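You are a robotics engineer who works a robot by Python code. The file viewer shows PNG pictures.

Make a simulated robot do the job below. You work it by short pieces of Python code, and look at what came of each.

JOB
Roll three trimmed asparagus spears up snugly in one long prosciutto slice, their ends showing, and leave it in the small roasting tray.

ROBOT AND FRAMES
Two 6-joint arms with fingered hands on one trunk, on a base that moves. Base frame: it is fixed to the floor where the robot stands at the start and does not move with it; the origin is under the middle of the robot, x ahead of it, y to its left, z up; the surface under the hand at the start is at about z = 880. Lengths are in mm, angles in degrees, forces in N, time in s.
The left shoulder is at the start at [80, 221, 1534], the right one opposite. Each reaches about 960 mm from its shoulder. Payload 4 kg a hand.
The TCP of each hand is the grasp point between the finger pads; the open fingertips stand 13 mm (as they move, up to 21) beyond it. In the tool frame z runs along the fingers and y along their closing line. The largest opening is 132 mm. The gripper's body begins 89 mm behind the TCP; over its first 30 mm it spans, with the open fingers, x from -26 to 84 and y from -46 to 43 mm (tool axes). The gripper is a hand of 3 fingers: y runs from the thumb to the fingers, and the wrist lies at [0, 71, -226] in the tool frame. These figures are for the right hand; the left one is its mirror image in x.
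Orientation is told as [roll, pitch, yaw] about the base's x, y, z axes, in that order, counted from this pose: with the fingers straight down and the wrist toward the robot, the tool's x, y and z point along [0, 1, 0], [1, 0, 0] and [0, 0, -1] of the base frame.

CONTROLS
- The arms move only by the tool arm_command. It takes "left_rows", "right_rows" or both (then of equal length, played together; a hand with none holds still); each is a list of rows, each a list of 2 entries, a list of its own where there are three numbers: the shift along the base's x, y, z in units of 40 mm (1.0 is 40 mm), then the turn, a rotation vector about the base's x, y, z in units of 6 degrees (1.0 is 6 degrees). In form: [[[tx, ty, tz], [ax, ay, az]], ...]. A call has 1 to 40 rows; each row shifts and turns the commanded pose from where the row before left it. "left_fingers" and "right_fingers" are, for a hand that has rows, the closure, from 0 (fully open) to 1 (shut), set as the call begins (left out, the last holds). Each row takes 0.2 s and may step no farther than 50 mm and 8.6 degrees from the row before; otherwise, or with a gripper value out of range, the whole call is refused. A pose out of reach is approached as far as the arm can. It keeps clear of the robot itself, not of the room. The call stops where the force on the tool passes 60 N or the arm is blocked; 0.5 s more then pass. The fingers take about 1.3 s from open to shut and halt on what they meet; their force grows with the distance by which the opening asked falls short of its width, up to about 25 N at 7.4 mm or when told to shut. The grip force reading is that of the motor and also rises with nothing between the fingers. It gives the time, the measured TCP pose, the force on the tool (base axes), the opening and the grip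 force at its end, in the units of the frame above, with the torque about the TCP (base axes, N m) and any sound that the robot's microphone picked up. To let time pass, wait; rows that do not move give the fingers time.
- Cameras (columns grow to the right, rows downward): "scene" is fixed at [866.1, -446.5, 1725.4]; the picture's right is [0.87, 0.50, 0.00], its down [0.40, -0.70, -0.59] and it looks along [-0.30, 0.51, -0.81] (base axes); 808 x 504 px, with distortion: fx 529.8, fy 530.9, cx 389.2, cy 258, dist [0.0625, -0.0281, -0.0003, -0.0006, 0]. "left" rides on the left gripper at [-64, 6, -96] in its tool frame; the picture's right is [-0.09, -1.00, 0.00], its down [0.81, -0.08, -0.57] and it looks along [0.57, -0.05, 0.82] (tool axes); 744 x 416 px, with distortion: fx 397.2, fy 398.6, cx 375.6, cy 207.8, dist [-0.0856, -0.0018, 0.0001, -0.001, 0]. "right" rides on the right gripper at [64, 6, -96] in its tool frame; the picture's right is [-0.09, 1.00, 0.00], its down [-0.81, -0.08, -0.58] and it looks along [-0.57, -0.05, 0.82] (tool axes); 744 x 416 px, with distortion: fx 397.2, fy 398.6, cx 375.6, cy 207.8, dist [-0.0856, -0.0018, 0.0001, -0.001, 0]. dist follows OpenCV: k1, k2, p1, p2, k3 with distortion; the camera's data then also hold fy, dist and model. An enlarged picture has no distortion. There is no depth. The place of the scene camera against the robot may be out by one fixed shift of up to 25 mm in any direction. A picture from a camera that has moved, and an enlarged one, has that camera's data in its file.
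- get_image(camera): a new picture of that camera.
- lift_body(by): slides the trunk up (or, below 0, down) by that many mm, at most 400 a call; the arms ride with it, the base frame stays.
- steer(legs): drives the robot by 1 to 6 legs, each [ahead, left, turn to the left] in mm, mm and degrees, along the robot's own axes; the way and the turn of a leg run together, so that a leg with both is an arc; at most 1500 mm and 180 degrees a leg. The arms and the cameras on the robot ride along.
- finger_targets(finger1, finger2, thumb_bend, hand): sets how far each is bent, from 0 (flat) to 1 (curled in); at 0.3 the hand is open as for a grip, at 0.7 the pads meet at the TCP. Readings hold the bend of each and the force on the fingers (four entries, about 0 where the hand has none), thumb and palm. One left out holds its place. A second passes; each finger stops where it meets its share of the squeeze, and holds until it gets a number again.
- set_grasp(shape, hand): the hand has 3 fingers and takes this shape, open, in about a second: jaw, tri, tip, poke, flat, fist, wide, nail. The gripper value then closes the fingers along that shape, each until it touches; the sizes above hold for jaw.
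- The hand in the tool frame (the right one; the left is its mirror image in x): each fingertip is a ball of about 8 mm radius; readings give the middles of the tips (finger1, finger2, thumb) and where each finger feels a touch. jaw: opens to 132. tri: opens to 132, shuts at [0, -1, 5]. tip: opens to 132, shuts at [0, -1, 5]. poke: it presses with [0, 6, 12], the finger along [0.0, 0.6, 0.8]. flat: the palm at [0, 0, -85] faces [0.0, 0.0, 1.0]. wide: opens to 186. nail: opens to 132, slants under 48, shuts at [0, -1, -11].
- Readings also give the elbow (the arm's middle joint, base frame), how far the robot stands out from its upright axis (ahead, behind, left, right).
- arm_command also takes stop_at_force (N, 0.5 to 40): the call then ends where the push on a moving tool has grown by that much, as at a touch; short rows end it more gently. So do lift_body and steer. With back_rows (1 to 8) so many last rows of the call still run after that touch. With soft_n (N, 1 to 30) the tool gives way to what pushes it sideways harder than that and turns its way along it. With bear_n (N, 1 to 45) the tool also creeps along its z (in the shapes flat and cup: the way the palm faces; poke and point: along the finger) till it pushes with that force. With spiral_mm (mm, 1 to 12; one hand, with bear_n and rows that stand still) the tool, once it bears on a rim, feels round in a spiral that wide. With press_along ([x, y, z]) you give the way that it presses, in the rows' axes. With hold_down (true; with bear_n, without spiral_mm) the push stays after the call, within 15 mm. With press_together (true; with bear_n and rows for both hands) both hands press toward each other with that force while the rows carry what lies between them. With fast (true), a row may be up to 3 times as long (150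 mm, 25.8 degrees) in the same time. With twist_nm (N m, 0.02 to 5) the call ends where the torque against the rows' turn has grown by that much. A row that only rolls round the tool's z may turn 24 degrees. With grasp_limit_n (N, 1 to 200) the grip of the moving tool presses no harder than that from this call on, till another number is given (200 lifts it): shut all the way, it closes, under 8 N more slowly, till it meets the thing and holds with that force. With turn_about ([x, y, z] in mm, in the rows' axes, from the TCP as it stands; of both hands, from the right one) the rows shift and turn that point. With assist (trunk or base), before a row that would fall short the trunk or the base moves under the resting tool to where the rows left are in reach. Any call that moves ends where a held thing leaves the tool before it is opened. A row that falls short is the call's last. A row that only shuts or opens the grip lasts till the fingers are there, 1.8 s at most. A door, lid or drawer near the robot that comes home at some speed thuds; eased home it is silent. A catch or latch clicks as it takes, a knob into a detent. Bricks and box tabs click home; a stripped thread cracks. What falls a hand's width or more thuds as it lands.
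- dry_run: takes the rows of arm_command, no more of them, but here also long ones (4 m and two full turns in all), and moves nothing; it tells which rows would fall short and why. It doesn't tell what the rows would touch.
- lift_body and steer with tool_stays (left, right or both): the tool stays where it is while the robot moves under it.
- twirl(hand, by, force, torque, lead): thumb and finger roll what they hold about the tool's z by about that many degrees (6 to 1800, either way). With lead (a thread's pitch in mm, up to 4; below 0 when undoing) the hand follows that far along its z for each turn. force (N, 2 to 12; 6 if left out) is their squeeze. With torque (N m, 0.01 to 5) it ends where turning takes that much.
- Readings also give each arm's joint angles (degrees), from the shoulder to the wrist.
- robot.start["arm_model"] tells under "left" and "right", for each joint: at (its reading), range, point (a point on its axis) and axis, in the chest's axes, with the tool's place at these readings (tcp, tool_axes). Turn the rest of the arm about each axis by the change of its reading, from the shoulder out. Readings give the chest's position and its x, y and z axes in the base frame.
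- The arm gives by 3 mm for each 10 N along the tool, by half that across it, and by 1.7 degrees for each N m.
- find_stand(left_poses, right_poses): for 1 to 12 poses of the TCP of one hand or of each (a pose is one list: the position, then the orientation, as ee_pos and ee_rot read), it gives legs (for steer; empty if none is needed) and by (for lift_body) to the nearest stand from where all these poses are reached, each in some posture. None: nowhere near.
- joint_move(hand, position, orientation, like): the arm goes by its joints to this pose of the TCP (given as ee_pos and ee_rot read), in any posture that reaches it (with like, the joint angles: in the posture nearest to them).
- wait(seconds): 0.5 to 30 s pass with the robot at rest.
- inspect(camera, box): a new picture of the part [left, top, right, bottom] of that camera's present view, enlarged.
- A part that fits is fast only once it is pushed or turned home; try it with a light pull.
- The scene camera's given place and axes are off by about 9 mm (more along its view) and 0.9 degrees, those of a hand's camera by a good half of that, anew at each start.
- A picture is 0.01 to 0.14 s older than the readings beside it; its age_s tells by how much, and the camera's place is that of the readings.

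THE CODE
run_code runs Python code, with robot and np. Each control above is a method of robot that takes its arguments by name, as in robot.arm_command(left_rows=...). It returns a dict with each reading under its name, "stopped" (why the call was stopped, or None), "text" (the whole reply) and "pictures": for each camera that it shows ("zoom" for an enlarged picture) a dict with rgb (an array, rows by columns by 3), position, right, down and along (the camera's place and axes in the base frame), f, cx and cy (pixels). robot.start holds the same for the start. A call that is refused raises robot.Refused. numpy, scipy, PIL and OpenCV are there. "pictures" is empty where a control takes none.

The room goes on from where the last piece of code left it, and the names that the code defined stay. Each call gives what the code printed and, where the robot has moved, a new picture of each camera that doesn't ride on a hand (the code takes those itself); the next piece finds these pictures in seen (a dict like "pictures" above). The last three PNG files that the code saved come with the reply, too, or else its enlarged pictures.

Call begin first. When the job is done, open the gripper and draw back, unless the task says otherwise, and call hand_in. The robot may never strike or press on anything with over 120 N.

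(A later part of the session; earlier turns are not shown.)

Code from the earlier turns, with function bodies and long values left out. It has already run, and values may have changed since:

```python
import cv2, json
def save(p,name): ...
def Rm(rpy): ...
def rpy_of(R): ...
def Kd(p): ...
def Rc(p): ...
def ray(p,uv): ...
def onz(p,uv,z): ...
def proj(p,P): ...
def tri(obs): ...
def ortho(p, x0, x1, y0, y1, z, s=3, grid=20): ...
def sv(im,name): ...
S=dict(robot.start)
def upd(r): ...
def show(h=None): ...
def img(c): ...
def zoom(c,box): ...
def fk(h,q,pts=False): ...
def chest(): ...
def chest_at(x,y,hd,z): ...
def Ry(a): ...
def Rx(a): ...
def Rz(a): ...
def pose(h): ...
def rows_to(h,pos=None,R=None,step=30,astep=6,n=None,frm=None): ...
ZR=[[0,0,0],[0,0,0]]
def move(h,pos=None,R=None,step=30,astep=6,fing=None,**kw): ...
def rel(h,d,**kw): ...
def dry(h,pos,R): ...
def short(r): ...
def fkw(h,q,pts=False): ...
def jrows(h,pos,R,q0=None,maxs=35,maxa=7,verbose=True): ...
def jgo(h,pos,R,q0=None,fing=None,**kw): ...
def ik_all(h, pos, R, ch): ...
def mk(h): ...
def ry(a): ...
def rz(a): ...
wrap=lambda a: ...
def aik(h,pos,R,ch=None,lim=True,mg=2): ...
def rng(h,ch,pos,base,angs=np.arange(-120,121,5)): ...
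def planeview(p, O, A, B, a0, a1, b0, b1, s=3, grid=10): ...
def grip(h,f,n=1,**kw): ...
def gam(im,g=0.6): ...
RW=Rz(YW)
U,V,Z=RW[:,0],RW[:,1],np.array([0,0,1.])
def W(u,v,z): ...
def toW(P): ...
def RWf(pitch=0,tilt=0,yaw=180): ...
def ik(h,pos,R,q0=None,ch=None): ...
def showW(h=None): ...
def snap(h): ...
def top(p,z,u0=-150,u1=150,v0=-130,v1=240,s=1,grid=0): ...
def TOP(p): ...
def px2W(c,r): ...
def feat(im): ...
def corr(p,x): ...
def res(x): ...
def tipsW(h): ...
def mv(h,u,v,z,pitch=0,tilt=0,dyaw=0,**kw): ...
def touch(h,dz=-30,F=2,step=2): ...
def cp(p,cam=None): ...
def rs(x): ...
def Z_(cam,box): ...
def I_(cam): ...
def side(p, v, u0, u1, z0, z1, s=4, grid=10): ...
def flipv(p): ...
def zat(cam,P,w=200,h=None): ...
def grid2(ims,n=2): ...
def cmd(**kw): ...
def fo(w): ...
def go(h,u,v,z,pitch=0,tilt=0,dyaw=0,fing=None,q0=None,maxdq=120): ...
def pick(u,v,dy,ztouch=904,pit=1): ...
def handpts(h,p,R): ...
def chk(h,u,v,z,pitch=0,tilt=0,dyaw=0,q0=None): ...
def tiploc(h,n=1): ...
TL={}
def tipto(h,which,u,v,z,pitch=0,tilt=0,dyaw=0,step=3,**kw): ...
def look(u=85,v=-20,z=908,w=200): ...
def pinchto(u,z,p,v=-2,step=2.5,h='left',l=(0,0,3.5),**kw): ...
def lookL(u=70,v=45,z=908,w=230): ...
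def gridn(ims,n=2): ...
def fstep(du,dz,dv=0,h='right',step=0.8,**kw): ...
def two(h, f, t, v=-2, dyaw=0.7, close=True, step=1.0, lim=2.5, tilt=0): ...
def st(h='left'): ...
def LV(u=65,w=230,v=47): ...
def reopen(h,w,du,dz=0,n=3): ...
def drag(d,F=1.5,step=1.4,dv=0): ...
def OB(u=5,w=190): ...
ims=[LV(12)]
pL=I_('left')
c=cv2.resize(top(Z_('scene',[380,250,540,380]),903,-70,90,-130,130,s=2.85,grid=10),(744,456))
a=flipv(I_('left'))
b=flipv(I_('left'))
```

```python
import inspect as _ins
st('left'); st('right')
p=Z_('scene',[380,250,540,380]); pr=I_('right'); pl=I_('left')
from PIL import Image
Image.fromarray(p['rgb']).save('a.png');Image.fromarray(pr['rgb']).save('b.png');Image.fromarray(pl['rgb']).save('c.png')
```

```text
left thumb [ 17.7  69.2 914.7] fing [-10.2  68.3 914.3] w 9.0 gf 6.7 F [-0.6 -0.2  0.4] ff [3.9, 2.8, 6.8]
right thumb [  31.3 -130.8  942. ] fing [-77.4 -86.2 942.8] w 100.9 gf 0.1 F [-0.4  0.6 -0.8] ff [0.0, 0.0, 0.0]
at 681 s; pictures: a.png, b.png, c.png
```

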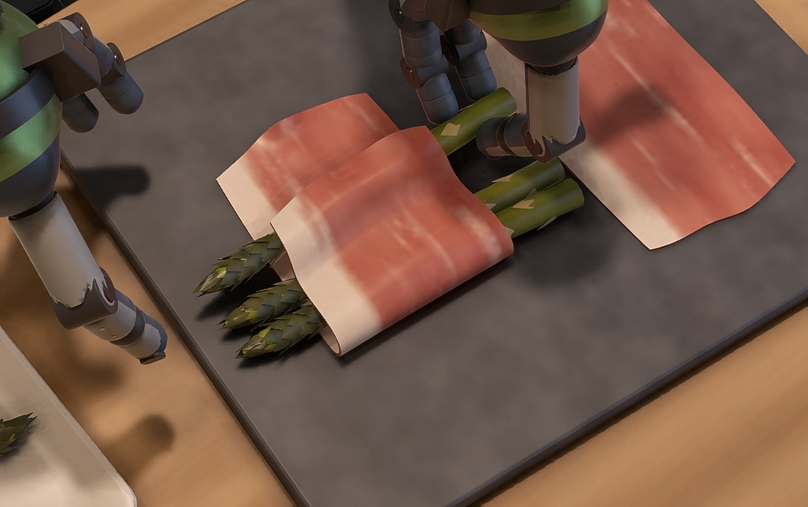

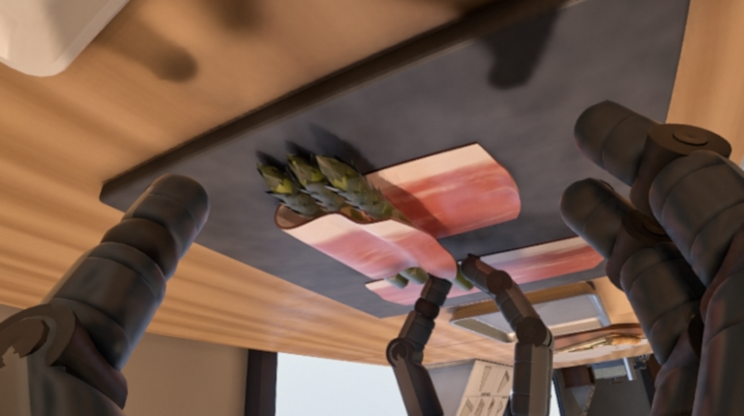

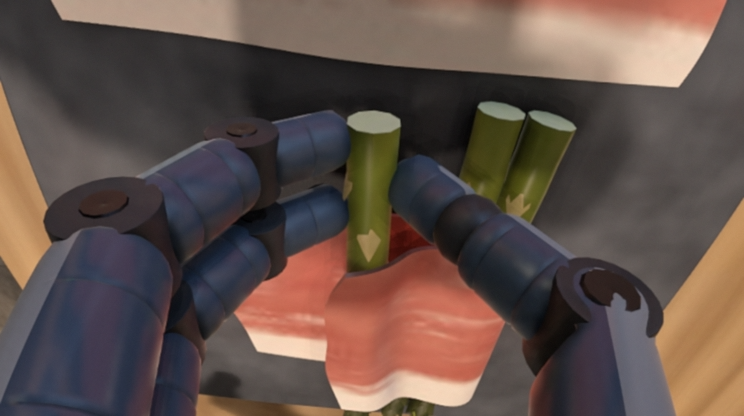

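```python
import dis
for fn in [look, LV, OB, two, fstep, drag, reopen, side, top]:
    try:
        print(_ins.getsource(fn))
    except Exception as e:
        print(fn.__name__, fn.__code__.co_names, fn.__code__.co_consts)
r=look(10,-30,905,180)
print(type(r))
```

```text
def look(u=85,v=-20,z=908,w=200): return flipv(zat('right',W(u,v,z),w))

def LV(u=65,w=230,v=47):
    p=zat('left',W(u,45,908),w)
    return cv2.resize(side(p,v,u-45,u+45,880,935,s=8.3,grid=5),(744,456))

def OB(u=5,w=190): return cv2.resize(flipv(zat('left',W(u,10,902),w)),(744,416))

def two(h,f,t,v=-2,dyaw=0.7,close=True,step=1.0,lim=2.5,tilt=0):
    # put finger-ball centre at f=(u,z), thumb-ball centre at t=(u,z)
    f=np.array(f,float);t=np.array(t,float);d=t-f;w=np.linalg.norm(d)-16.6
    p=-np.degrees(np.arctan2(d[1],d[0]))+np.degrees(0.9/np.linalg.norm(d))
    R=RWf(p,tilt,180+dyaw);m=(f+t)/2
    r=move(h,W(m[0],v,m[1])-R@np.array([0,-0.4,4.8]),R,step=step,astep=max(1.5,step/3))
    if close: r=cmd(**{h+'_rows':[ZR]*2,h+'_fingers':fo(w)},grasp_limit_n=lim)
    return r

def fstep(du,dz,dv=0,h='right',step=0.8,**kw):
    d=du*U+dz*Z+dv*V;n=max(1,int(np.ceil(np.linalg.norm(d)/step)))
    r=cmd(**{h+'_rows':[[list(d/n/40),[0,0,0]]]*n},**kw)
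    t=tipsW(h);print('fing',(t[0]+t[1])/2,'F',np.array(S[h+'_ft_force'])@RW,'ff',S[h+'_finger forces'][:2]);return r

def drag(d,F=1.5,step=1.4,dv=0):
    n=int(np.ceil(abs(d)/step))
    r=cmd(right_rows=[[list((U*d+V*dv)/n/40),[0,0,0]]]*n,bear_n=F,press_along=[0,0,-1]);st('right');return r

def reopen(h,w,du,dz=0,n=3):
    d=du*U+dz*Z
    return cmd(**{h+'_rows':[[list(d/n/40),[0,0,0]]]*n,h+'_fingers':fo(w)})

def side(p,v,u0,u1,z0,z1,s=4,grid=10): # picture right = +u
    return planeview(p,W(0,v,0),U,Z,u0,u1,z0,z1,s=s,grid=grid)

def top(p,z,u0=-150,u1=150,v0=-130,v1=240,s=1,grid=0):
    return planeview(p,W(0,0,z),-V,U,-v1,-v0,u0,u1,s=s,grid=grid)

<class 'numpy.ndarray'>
at 681 s; pictures: 879_zoom.png
```

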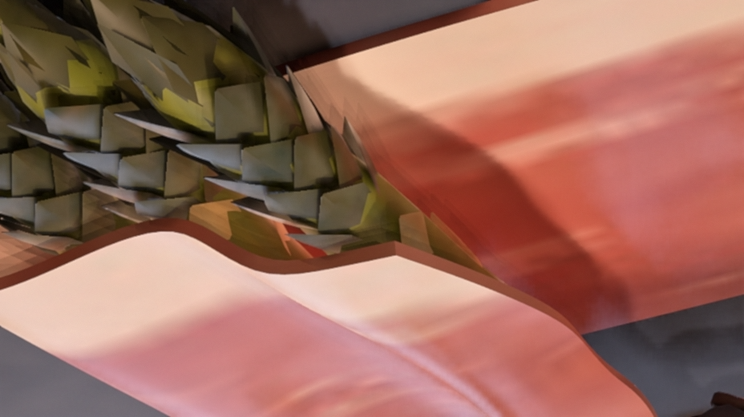

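```python
a=look(5,-10,905,330); sv(a,'a.png')
p=zat('left',W(10,20,905),330); sv(p['rgb'],'b.png')
p=zat('right',W(5,-48,905),260); 
sv(side(p,-48,-40,70,880,940,s=7,grid=5),'c.png')
print(toW(p['position']))
```

```text
[ -61.4 -191.6  999.3]
at 681 s; pictures: a.png, b.png, c.png
```

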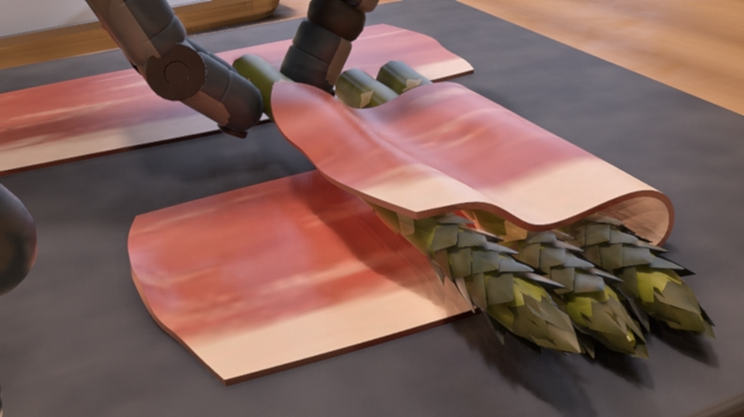

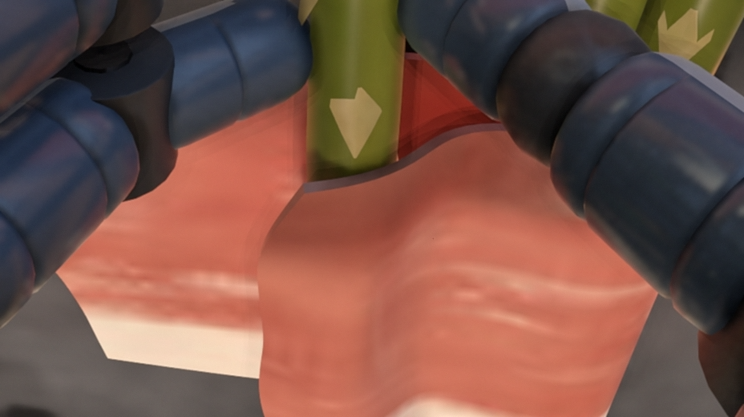

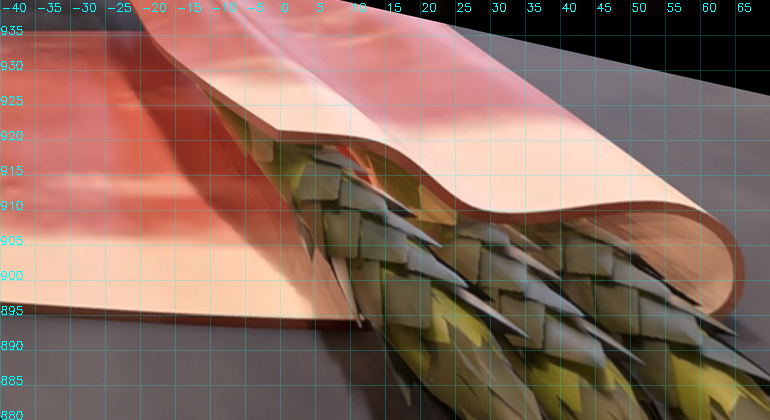

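```python
ps=Z_('scene',[380,250,540,380]); pl=I_('left'); pr=zat('right',W(5,-10,905),330)
def fl(p,c,r): H,Wd=p['rgb'].shape[:2]; return (Wd-1-c,H-1-r)
for name,obs in [('Ftip',[(ps,(196,293)),(pr,fl(pr,583,350))]),
                 ('Mtip',[(ps,(221,325)),(pr,fl(pr,645,357))]),
                 ('Rtip',[(ps,(238,354)),(pr,fl(pr,711,333))]),
                 ('Fcut',[(ps,(508,100)),(pl,(374,122))]),
                 ('Mcut',[(ps,(557,170)),(pl,(501,111))]),
                 ('Rcut',[(ps,(575,191)),(pl,(553,121))]),
                 ('corner',[(ps,(270,225)),(pr,fl(pr,416,214))]),
                 ('tailcorner',[(ps,(217,180)),(pr,fl(pr,225,381))])]:
    t=tri(obs)
    print(name, toW(t[0]) if isinstance(t,tuple) else toW(t), t[1:] if isinstance(t,tuple) else '')
sv(ps['rgb'],'a.png')
```

```text
Ftip [  9.6 -90.4 910.7] ([0.9804603140809637, 0.980460314081074],)
Mtip [ 25.1 -87.5 901.8] ([1.4991122542378292, 1.499112254237812],)
Rtip [ 40.4 -88.5 901.7] ([1.00984744468584, 1.0098474446859411],)
Fcut [  2.9  87.  915.2] ([0.030777708583043514, 0.030777708582619724],)
Mcut [ 39.   89.1 901.5] ([0.5547060261392994, 0.5547060261392229],)
Rcut [ 53.5  88.4 903.5] ([0.06868785930411833, 0.06868785930420067],)
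corner [  1.1 -45.5 919.2] ([0.3864699812011174, 0.3864699812011947],)
tailcorner [-43.  -44.  894.1] ([0.11713268951659647, 0.11713268951647145],)
at 681 s; pictures: a.png
```

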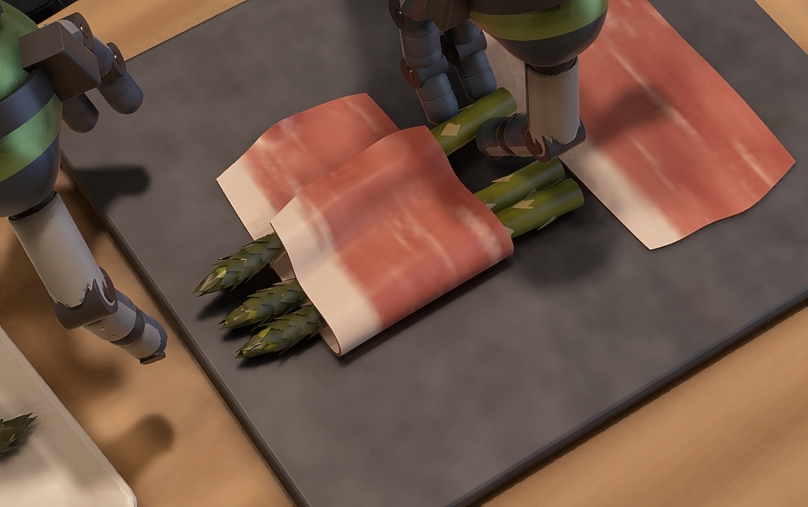

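```python
showW()
mv('left',5,68,925,0,-2,-2,step=1.5); st('left')
print(S['right_joints'] if 'right_joints' in S else [k for k in S if 'right' in k])
a=look(5,-10,905,330); sv(a,'a.png')
print(aik('right',W(115,-2,960),RWf(5,0,180)))
```

```text
left W [  2.8  68.9 918.8] pitch,tilt,dyaw [ 1.2  0.1 -0.1] F [-0.6 -0.2  0.4] w 9.0 gf 6.7 ff [3.9, 2.8, 0.0, 0.1, 6.8, 0.0] J [ -26.1   11.1  113.5  -16.   -88.6 -158.9]
right W [ -24.6 -110.1  946.3] pitch,tilt,dyaw [-10.3  25.1 -24.9] F [-0.4  0.6 -0.8] w 100.9 gf 0.1 ff [0.0, 0.0, 0.0, 0.0, 0.0, 0.1] J [  -2.6   -3.5  131.6    2.6  -81.8 -143.9]
left thumb [ 20.4  66.3 921. ] fing [ -7.5  66.2 920. ] w 9.0 gf 6.6 F [ 0.2 -0.9 -0.8] ff [4.0, 2.8, 6.9]
['right_ee_pos', 'right_ee_rot', 'right_ft_force', 'right_torque', 'right_width', 'right_finger_force', 'right_shape', 'right_bend', 'right_finger forces', 'right_fingertips', 'right_joint angles', 'right_elbow', 'right hand out of reach, approached as far as the arm can', "right joints allow a turn about the tool's z of", 'right_mean force', 'stopped in row 11 (right hand)', 'right_touch', 'stopped in row 8 (right hand)', 'stopped in row 9 (right hand)', 'stopped in row 12 (right hand)']
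[array([ -20.8,   31.2,    0. ,   90.2,  -11.9,  -87.9, -162.3])]
at 682 s; pictures: scene, a.png
```

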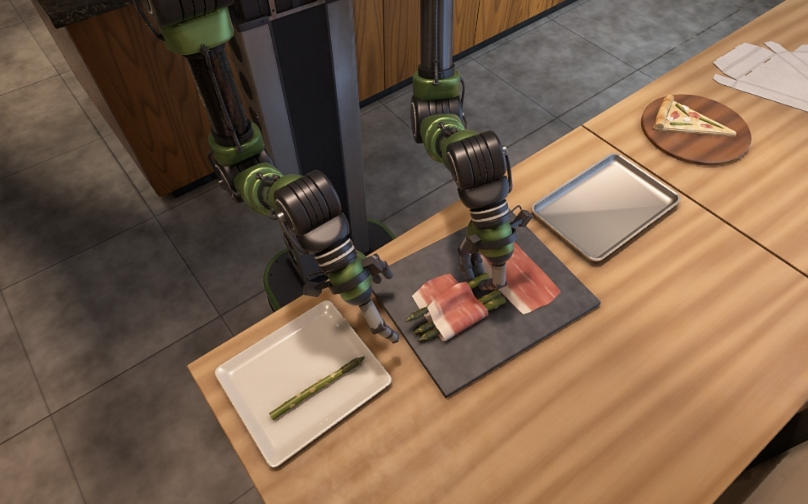

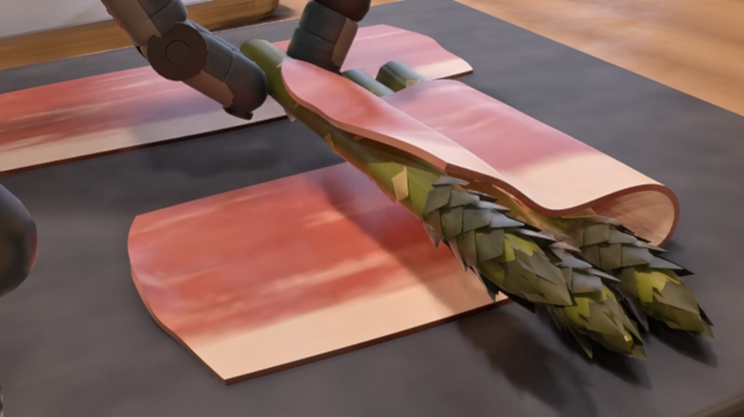

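```python
mv('left',5,68,922,0,-2,-2,step=1.5)
mv('right',-10,-110,975,-5,15,-15,step=12,fing=0)
mv('right',110,-70,965,5,0,0,step=15)
TL['right']=tiploc('right'); print(TL['right'])
tipto('right','f',47,-3,930,5,0,0,step=10); st('right'); showW('right')
ps=Z_('scene',[380,250,540,380]); sv(ps['rgb'],'a.png')
sv(look(25,-30,910,300),'b.png')
p=zat('left',W(20,20,905),400); sv(p['rgb'],'c.png')
```

```text
[[ 12.5  73.8   5.4]
 [-12.2  74.7   4.7]
 [  0.2 -75.3   4.5]]
right thumb [194.3  -2.5 919.1] fing [ 45.2  -3.2 931.1] w 131.8 gf 0.0 F [-0.1  0.2 -0.3] ff [0.1, 0.0, 0.1]
right W [119.6  -2.7 929.9] pitch,tilt,dyaw [4.8 0.1 0.3] F [-0.1  0.2 -0.3] w 131.8 gf 0.0 ff [0.1, 0.0, 0.0, 0.0, 0.1, 0.0] J [ -20.6   29.2   88.7  -11.6  -84.4 -161.8]
at 689 s; pictures: scene, a.png, b.png, c.png
```

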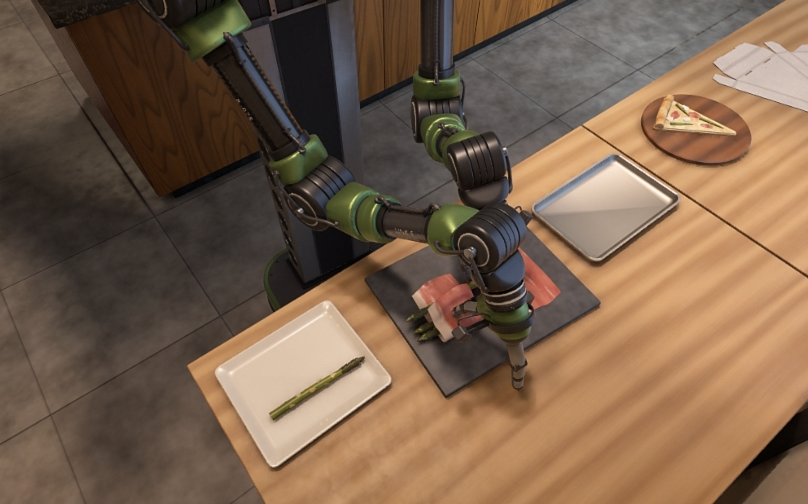

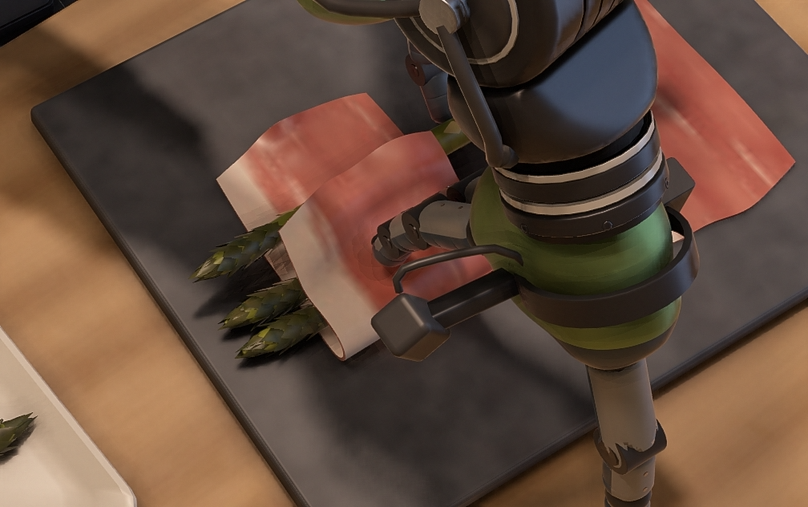

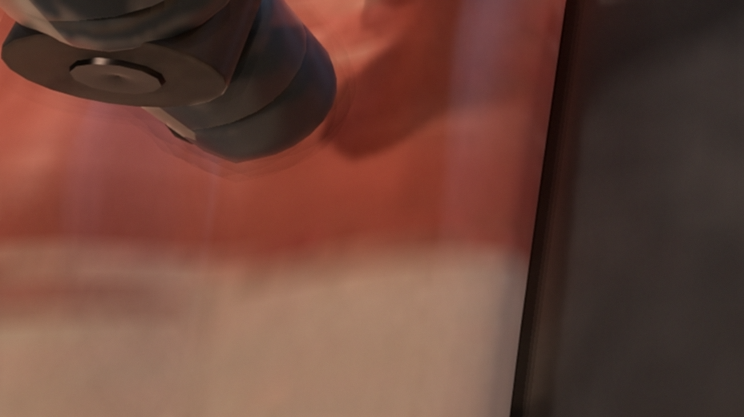

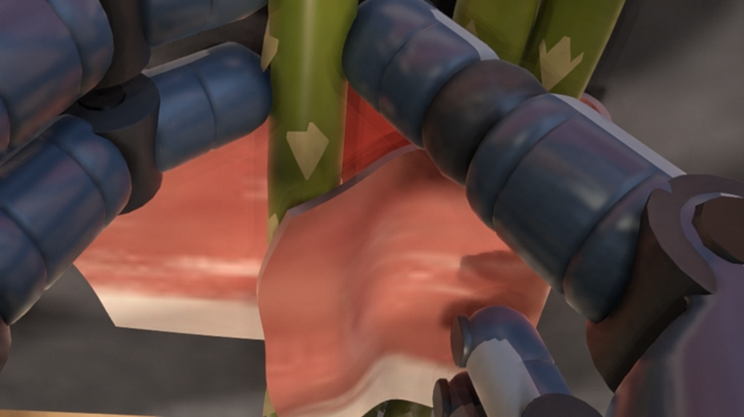

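```python
tipto('right','f',51,-3,917,5,0,0,step=2); st('right')
drag(-16,F=1.2,step=1.2); st('left')
ps=Z_('scene',[380,250,540,380]); sv(ps['rgb'],'a.png')
p=I_('right'); sv(flipv(p),'b.png')
p=zat('left',W(10,20,905),400); sv(p['rgb'],'c.png')
```

```text
right thumb [201.7  -2.6 904.5] fing [ 52.6  -2.  916.7] w 131.8 gf 0.0 F [ 0.1 -0.3  0.7] ff [0.0, 0.1, 0.0]
right thumb [187.7  -3.7 904.8] fing [ 38.8  -2.9 918.4] w 131.7 gf 0.0 F [0.2 1.  0.4] ff [0.1, 0.0, 0.0]
left thumb [ 19.3  68.1 917.9] fing [ -8.5  68.  916.9] w 8.9 gf 6.5 F [ 0.1 -0.8  1.1] ff [3.8, 3.2, 6.8]
at 695 s; pictures: scene, a.png, b.png, c.png
```

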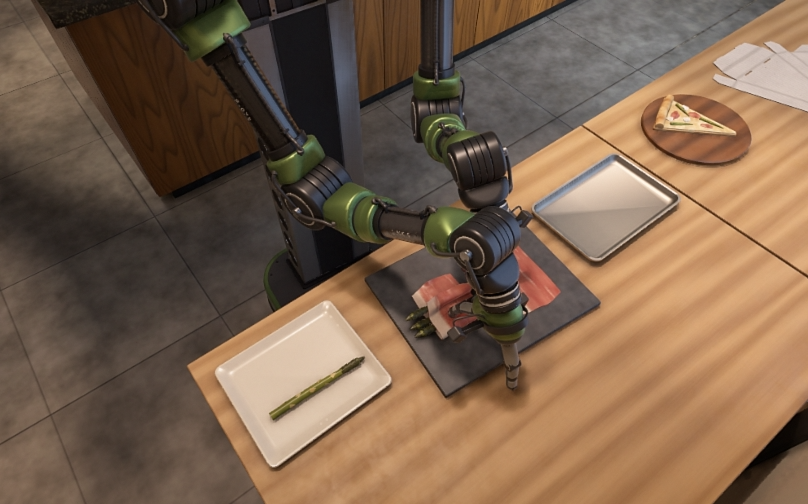

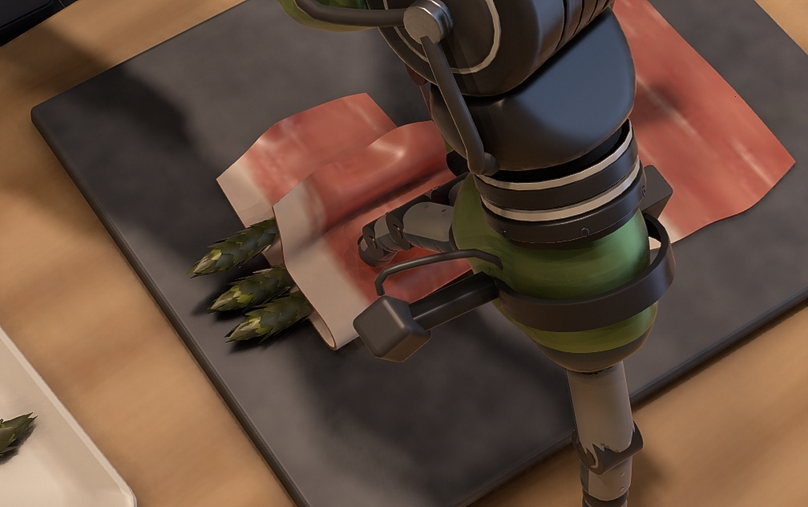

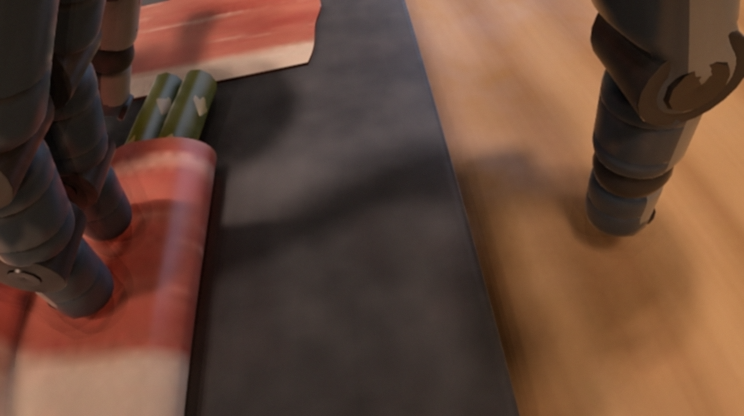

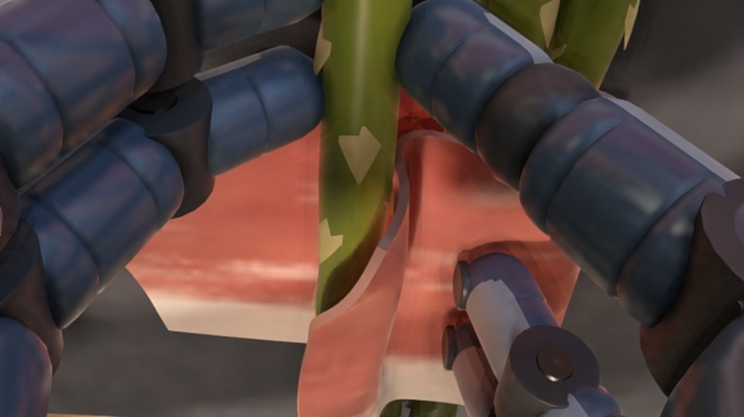

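```python
mv('left',-3,68,920,0,-2,-2,step=1.5)
mv('left',-3,68,911,0,-2,-3,step=1.5); st('left')
ps=Z_('scene',[380,250,540,380]); sv(ps['rgb'],'a.png')
p=I_('left'); sv(p['rgb'],'c.png')
```

```text
left thumb [ 12.5  68.4 905.8] fing [-14.5  69.  904.1] w 8.1 gf 6.4 F [ 0.   0.8 -0.4] ff [4.2, 2.5, 6.6]
at 698 s; pictures: scene, a.png, c.png
```

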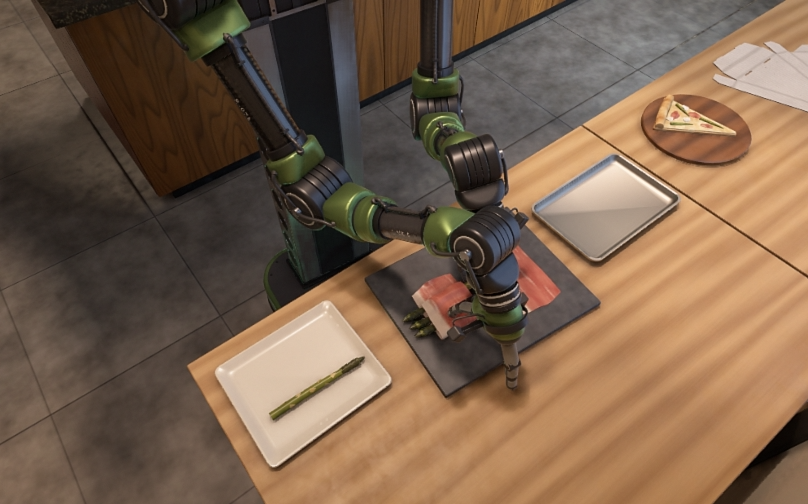

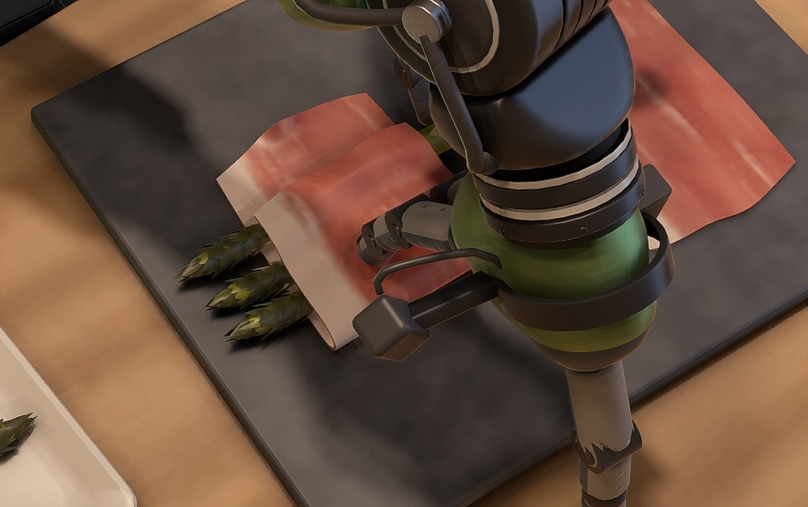

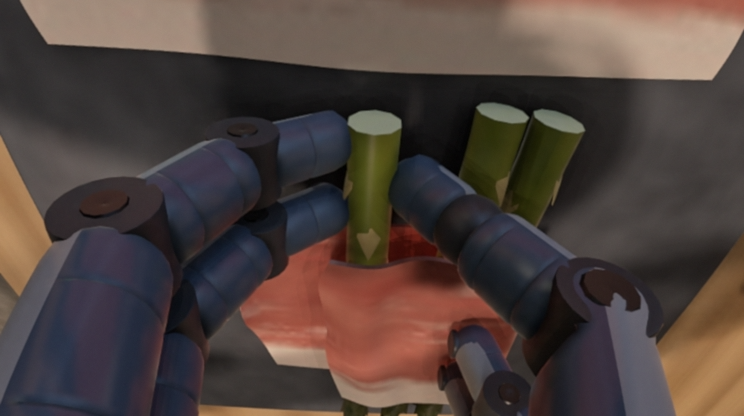

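```python
mv('left',-10,68,911,0,-2,-3,step=1.5)
tipto('right','f',38,-3,926,5,0,0,step=3)
tipto('right','f',44,-3,926,5,0,0,step=3)
tipto('right','f',44,-3,917,5,0,0,step=2); st('right')
drag(-19,F=1.2,step=1.2); st('left')
ps=Z_('scene',[380,250,540,380]); sv(ps['rgb'],'a.png')
p=I_('right'); sv(flipv(p),'b.png')
p=I_('left'); sv(p['rgb'],'c.png')
```

```text
right thumb [192.9  -2.3 903.9] fing [ 43.9  -2.5 916.3] w 131.1 gf 0.1 F [-0.2  0.4  0.8] ff [0.0, 0.1, 0.1]
right thumb [174.3  -0.8 903.5] fing [ 25.3  -0.7 916.3] w 131.2 gf 0.1 F [-0.6  0.3  1.1] ff [0.1, 0.0, 0.0]
left thumb [  4.2  66.8 908.6] fing [-22.8  67.7 907.4] w 8.8 gf 7.1 F [-0.7  0.1  0.3] ff [4.0, 3.2, 7.1]
at 707 s; pictures: scene, a.png, b.png, c.png
```

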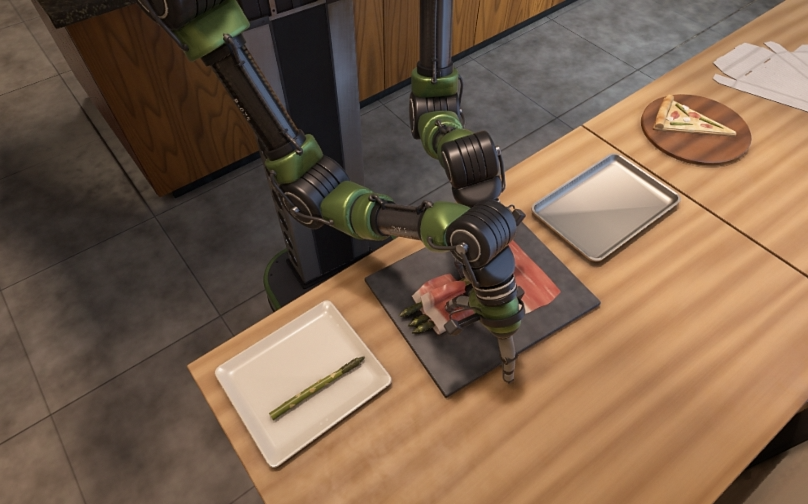

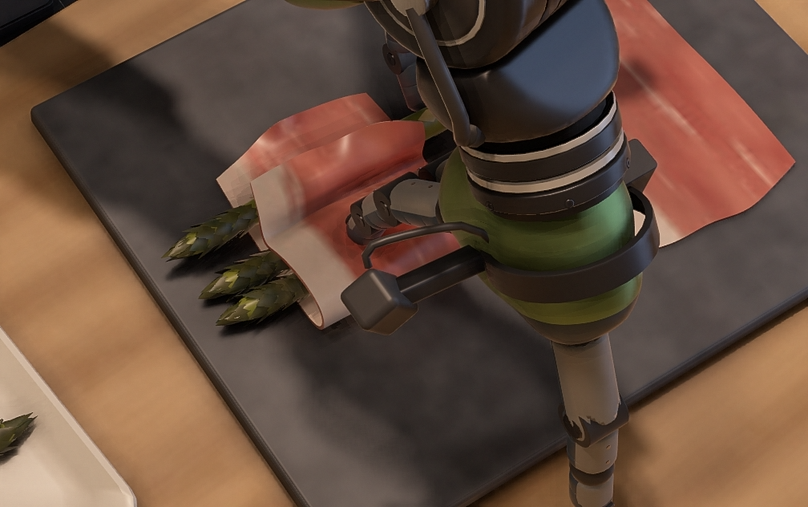

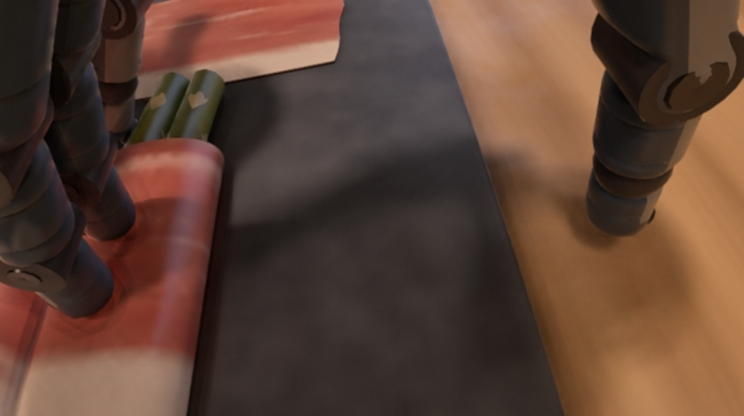

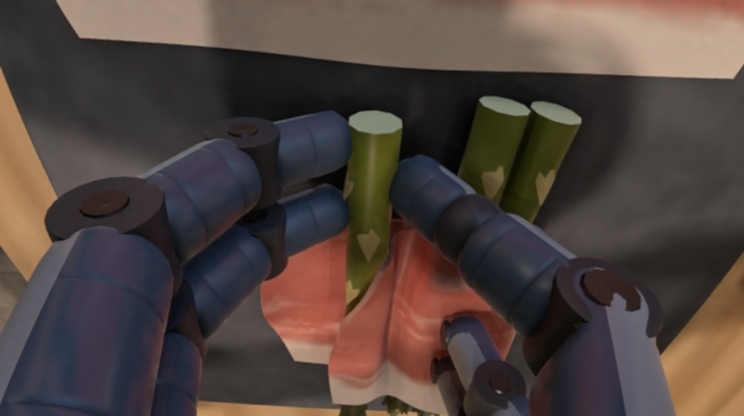

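```python
rel('right',[0,0,25],step=5)
mv('right',90,-60,965,0,5,-5,step=15)
mv('right',10,-115,946,-5,28,-12,step=15)
a=look(10,-20,905,300); sv(a,'a.png')
p=zat('right',W(5,-46,905),260); 
sv(side(p,-45,-50,60,880,940,s=7,grid=5),'c.png')
ps=Z_('scene',[380,250,540,380]); sv(ps['rgb'],'b.png')
```

```text
at 712 s; pictures: scene, a.png, c.png, b.png
```

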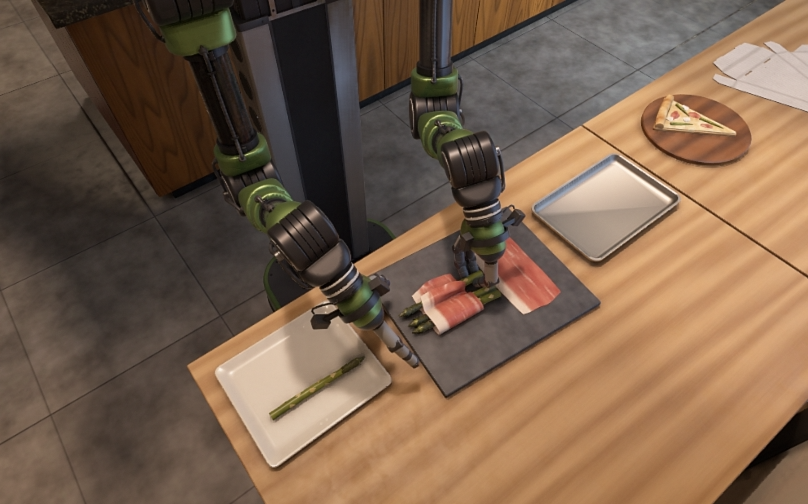

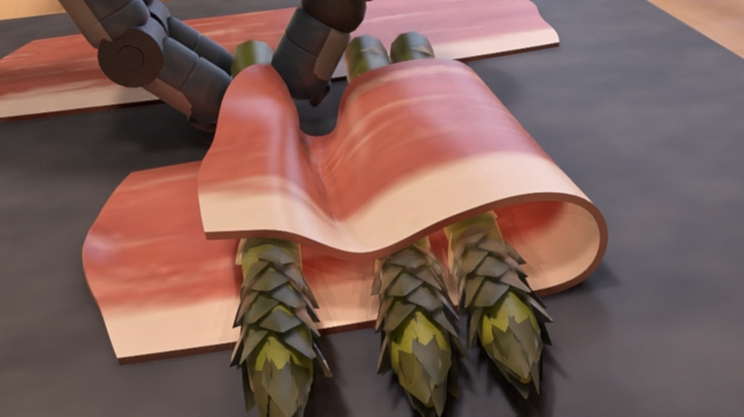

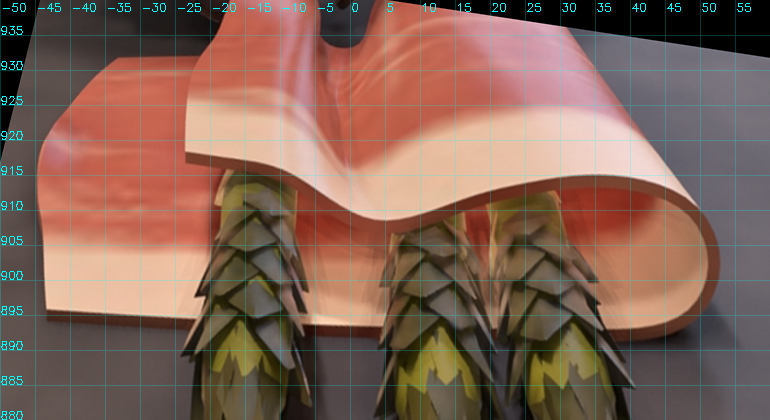

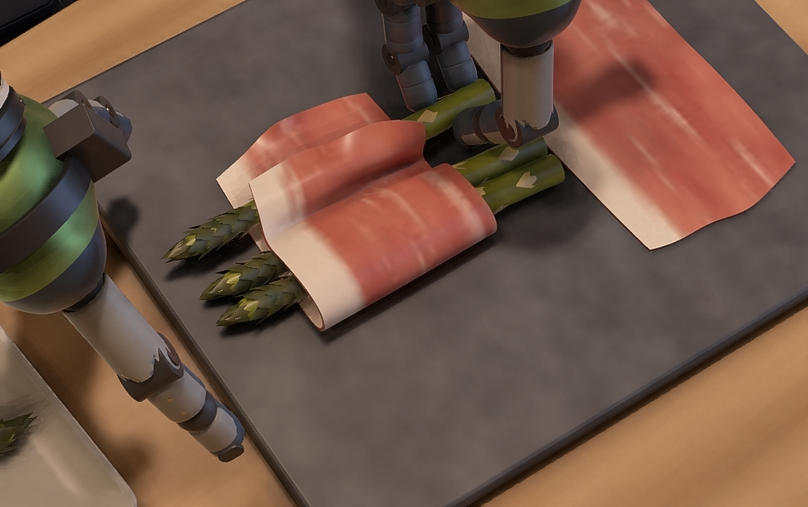

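```python
mv('left',-10,68,908,0,-0.5,0,step=1.0); st('left')
a=look(10,-20,905,300); sv(a,'a.png')
def dryseq(h,poses):
    rows=[];cur=pose(h)
    for P,R in poses:
        rr=rows_to(h,P,R,45,8,frm=cur); rows+=rr; cur=(P,R); print(len(rows),end=' ')
    return robot.dry_run(**{h+'_rows':rows[:40]})['text']
def tp(which,u,v,z,pitch=0,tilt=0,dyaw=0,h='right'):
    L=TL[h];l=L[2] if which=='t' else (L[0]+L[1])/2
    R=RWf(pitch,tilt,180+dyaw); return (W(u,v,z)-R@l,R)
print(dryseq('right',[(W(70,-70,965),RWf(0,5,175)),tp('f',-5,-5,935,5),tp('f',-5,-5,917,5),tp('f',-25,-5,912,5)]))
```

```text
left thumb [  3.3  67.2 903.5] fing [-23.8  66.5 901.8] w 8.4 gf 7.4 F [ 0.1 -0.3  0.2] ff [4.2, 2.9, 7.1]
4 6 7 8 every row is in reach
right fingertips at the last pose, as now bent (base frame): [[672.0, 18.0, 912.0], [683.0, 39.0, 912.0], [808.0, -42.0, 900.0]]
at 715 s; pictures: scene, a.png
```

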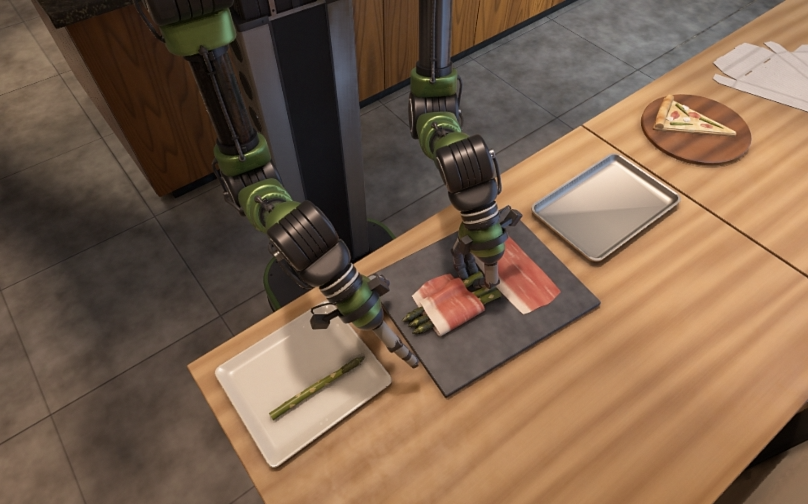

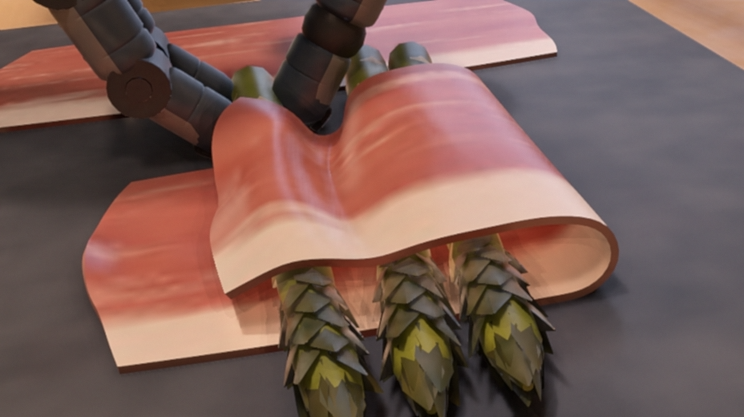

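```python
mv('right',60,-70,965,0,5,-5,step=15)
tipto('right','f',-5,2,935,0,0,0,step=12); 
tipto('right','f',-5,2,918,0,0,0,step=2.5); st('right')
p=I_('left'); sv(p['rgb'],'a.png')
drag(-14,F=1.2,step=0.8); st('left')
ps=Z_('scene',[380,250,540,380]); sv(ps['rgb'],'b.png')
p=I_('left'); sv(p['rgb'],'c.png')
```

```text
right thumb [144.4   1.3 919.1] fing [ -4.8   0.7 918.4] w 131.2 gf 0.1 F [-0.2 -0.1 -0.3] ff [0.0, 0.1, 0.1]
right thumb [130.1   2.9 917.3] fing [-19.1   2.6 916.6] w 132.3 gf 0.1 F [ 0.7 -0.7  0.5] ff [0.0, 0.1, 0.0]
left thumb [  3.3  67.7 903.4] fing [-23.5  67.3 902.3] w 9.0 gf 7.1 F [-0.2 -0.3  0.2] ff [4.2, 3.0, 7.6]
at 724 s; pictures: scene, a.png, b.png, c.png
```

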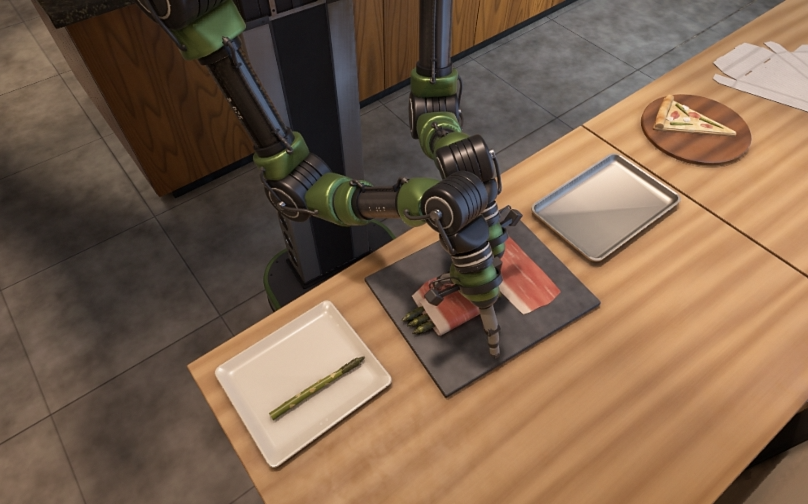

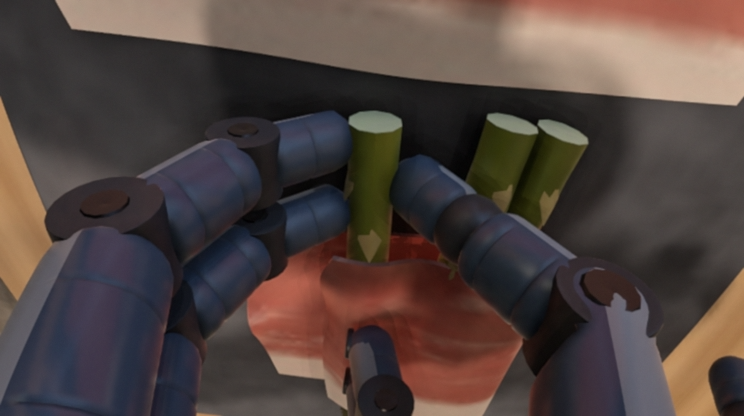

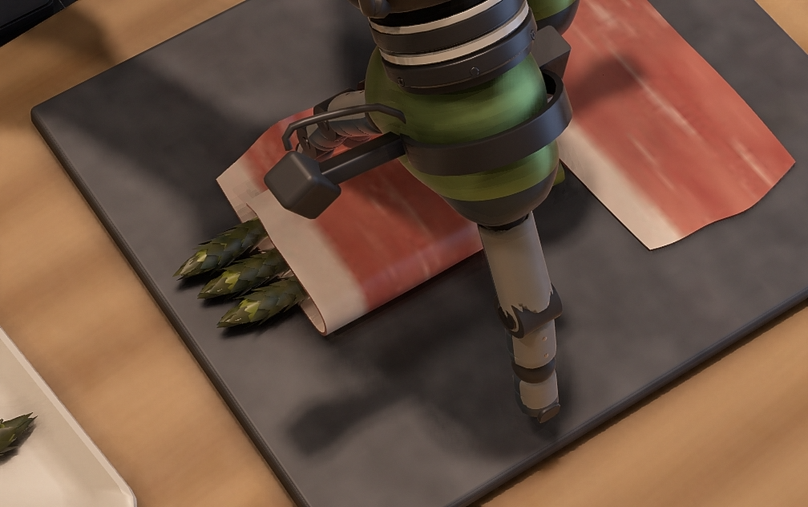

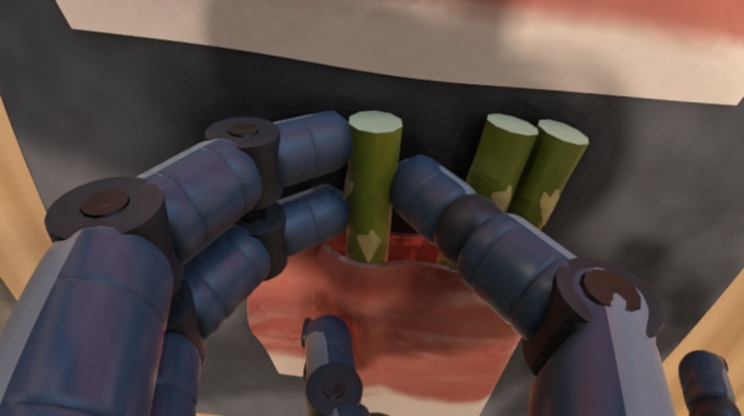

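```python
def viewR(u=0,name='a.png',w=300,ret=False):
    if toW(pose('right')[0])[1]>-90:
        rel('right',[0,0,22],step=6)
        c=toW(pose('right')[0]); mv('right',(c[0]+u)/2,-70,965,-3,10,-5,step=18)
    mv('right',u+5,-115,946,-5,28,-12,step=18)
    a=look(u+5,-20,905,w); sv(a,name)
    p=zat('right',W(u,-46,905),260)
    sv(side(p,-45,u-55,u+55,880,940,s=7,grid=5),'c.png')
    ps=Z_('scene',[380,250,540,380]); sv(ps['rgb'],'b.png')
viewR(0)
```

```text
at 729 s; pictures: scene, a.png, c.png, b.png
```

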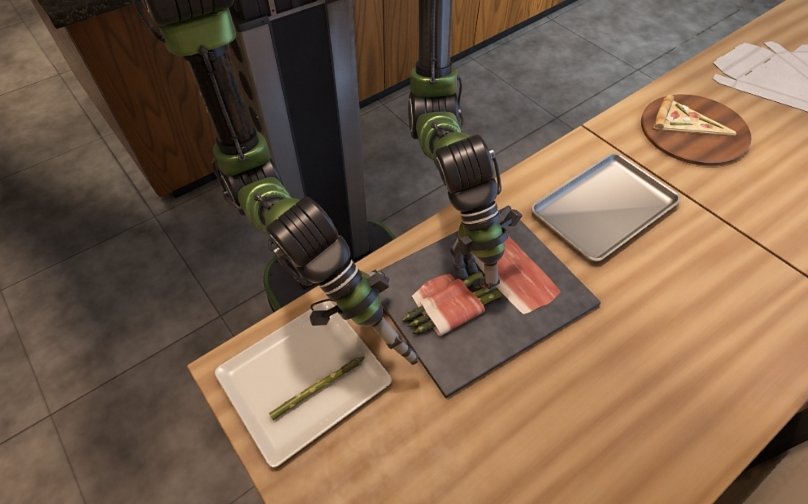

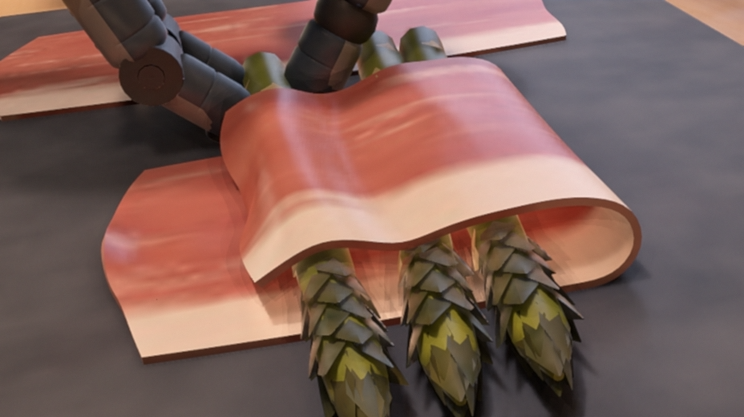

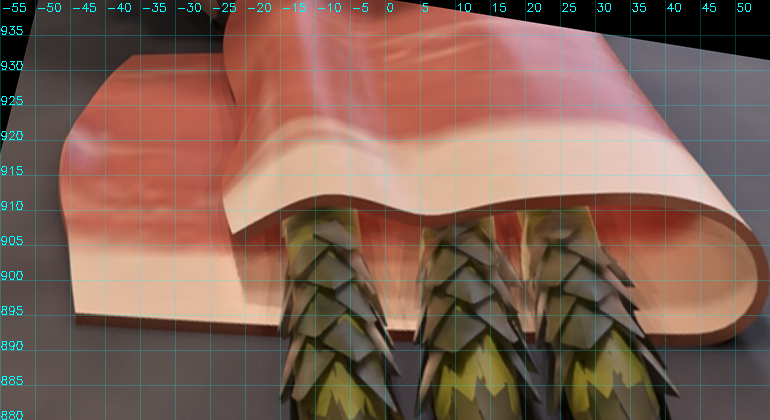

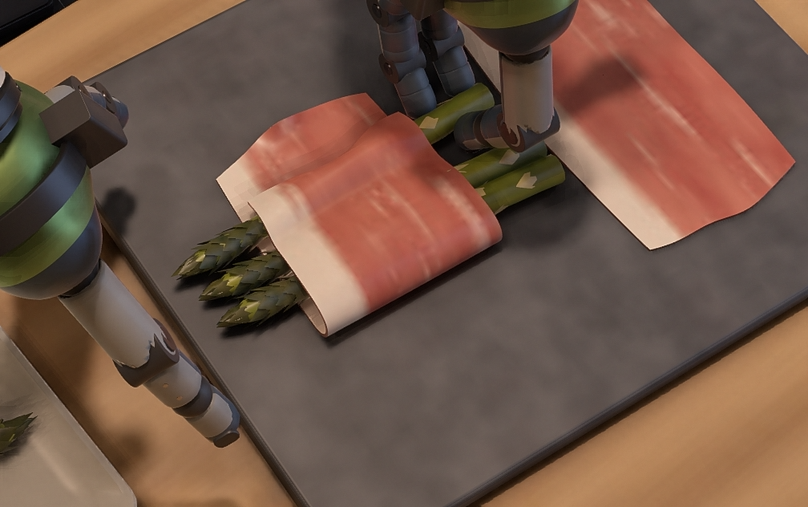

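```python
mv('right',50,-70,965,0,5,-5,step=15)
tipto('right','f',-7,0,935,0,0,0,step=12); 
tipto('right','f',-7,0,922,0,0,0,step=3); st('right')
touch('right',-10,2,1); st('right')
r=robot.wait(seconds=1); upd(r); print(np.array(S['right_mean force'])@RW)
p=I_('left'); sv(p['rgb'],'a.png')
```

```text
right thumb [143.5  -0.5 923.4] fing [ -5.7  -0.9 922.7] w 132.3 gf 0.2 F [ 0.2 -1.  -0.7] ff [0.1, 0.0, 0.0]
NOTE: ["stopped in row 9 (right hand): the force on the tool changed by as much as was asked; the commanded pose now lies on the row's line, as far along as the tool go"]
right thumb [142.9  -1.3 916.9] fing [ -6.4  -1.6 916.7] w 131.8 gf 0.0 F [ 0.3 -0.2  0.3] ff [0.0, 0.0, 0.0]
[0.6 0.1 1.2]
at 738 s; pictures: scene, a.png
```

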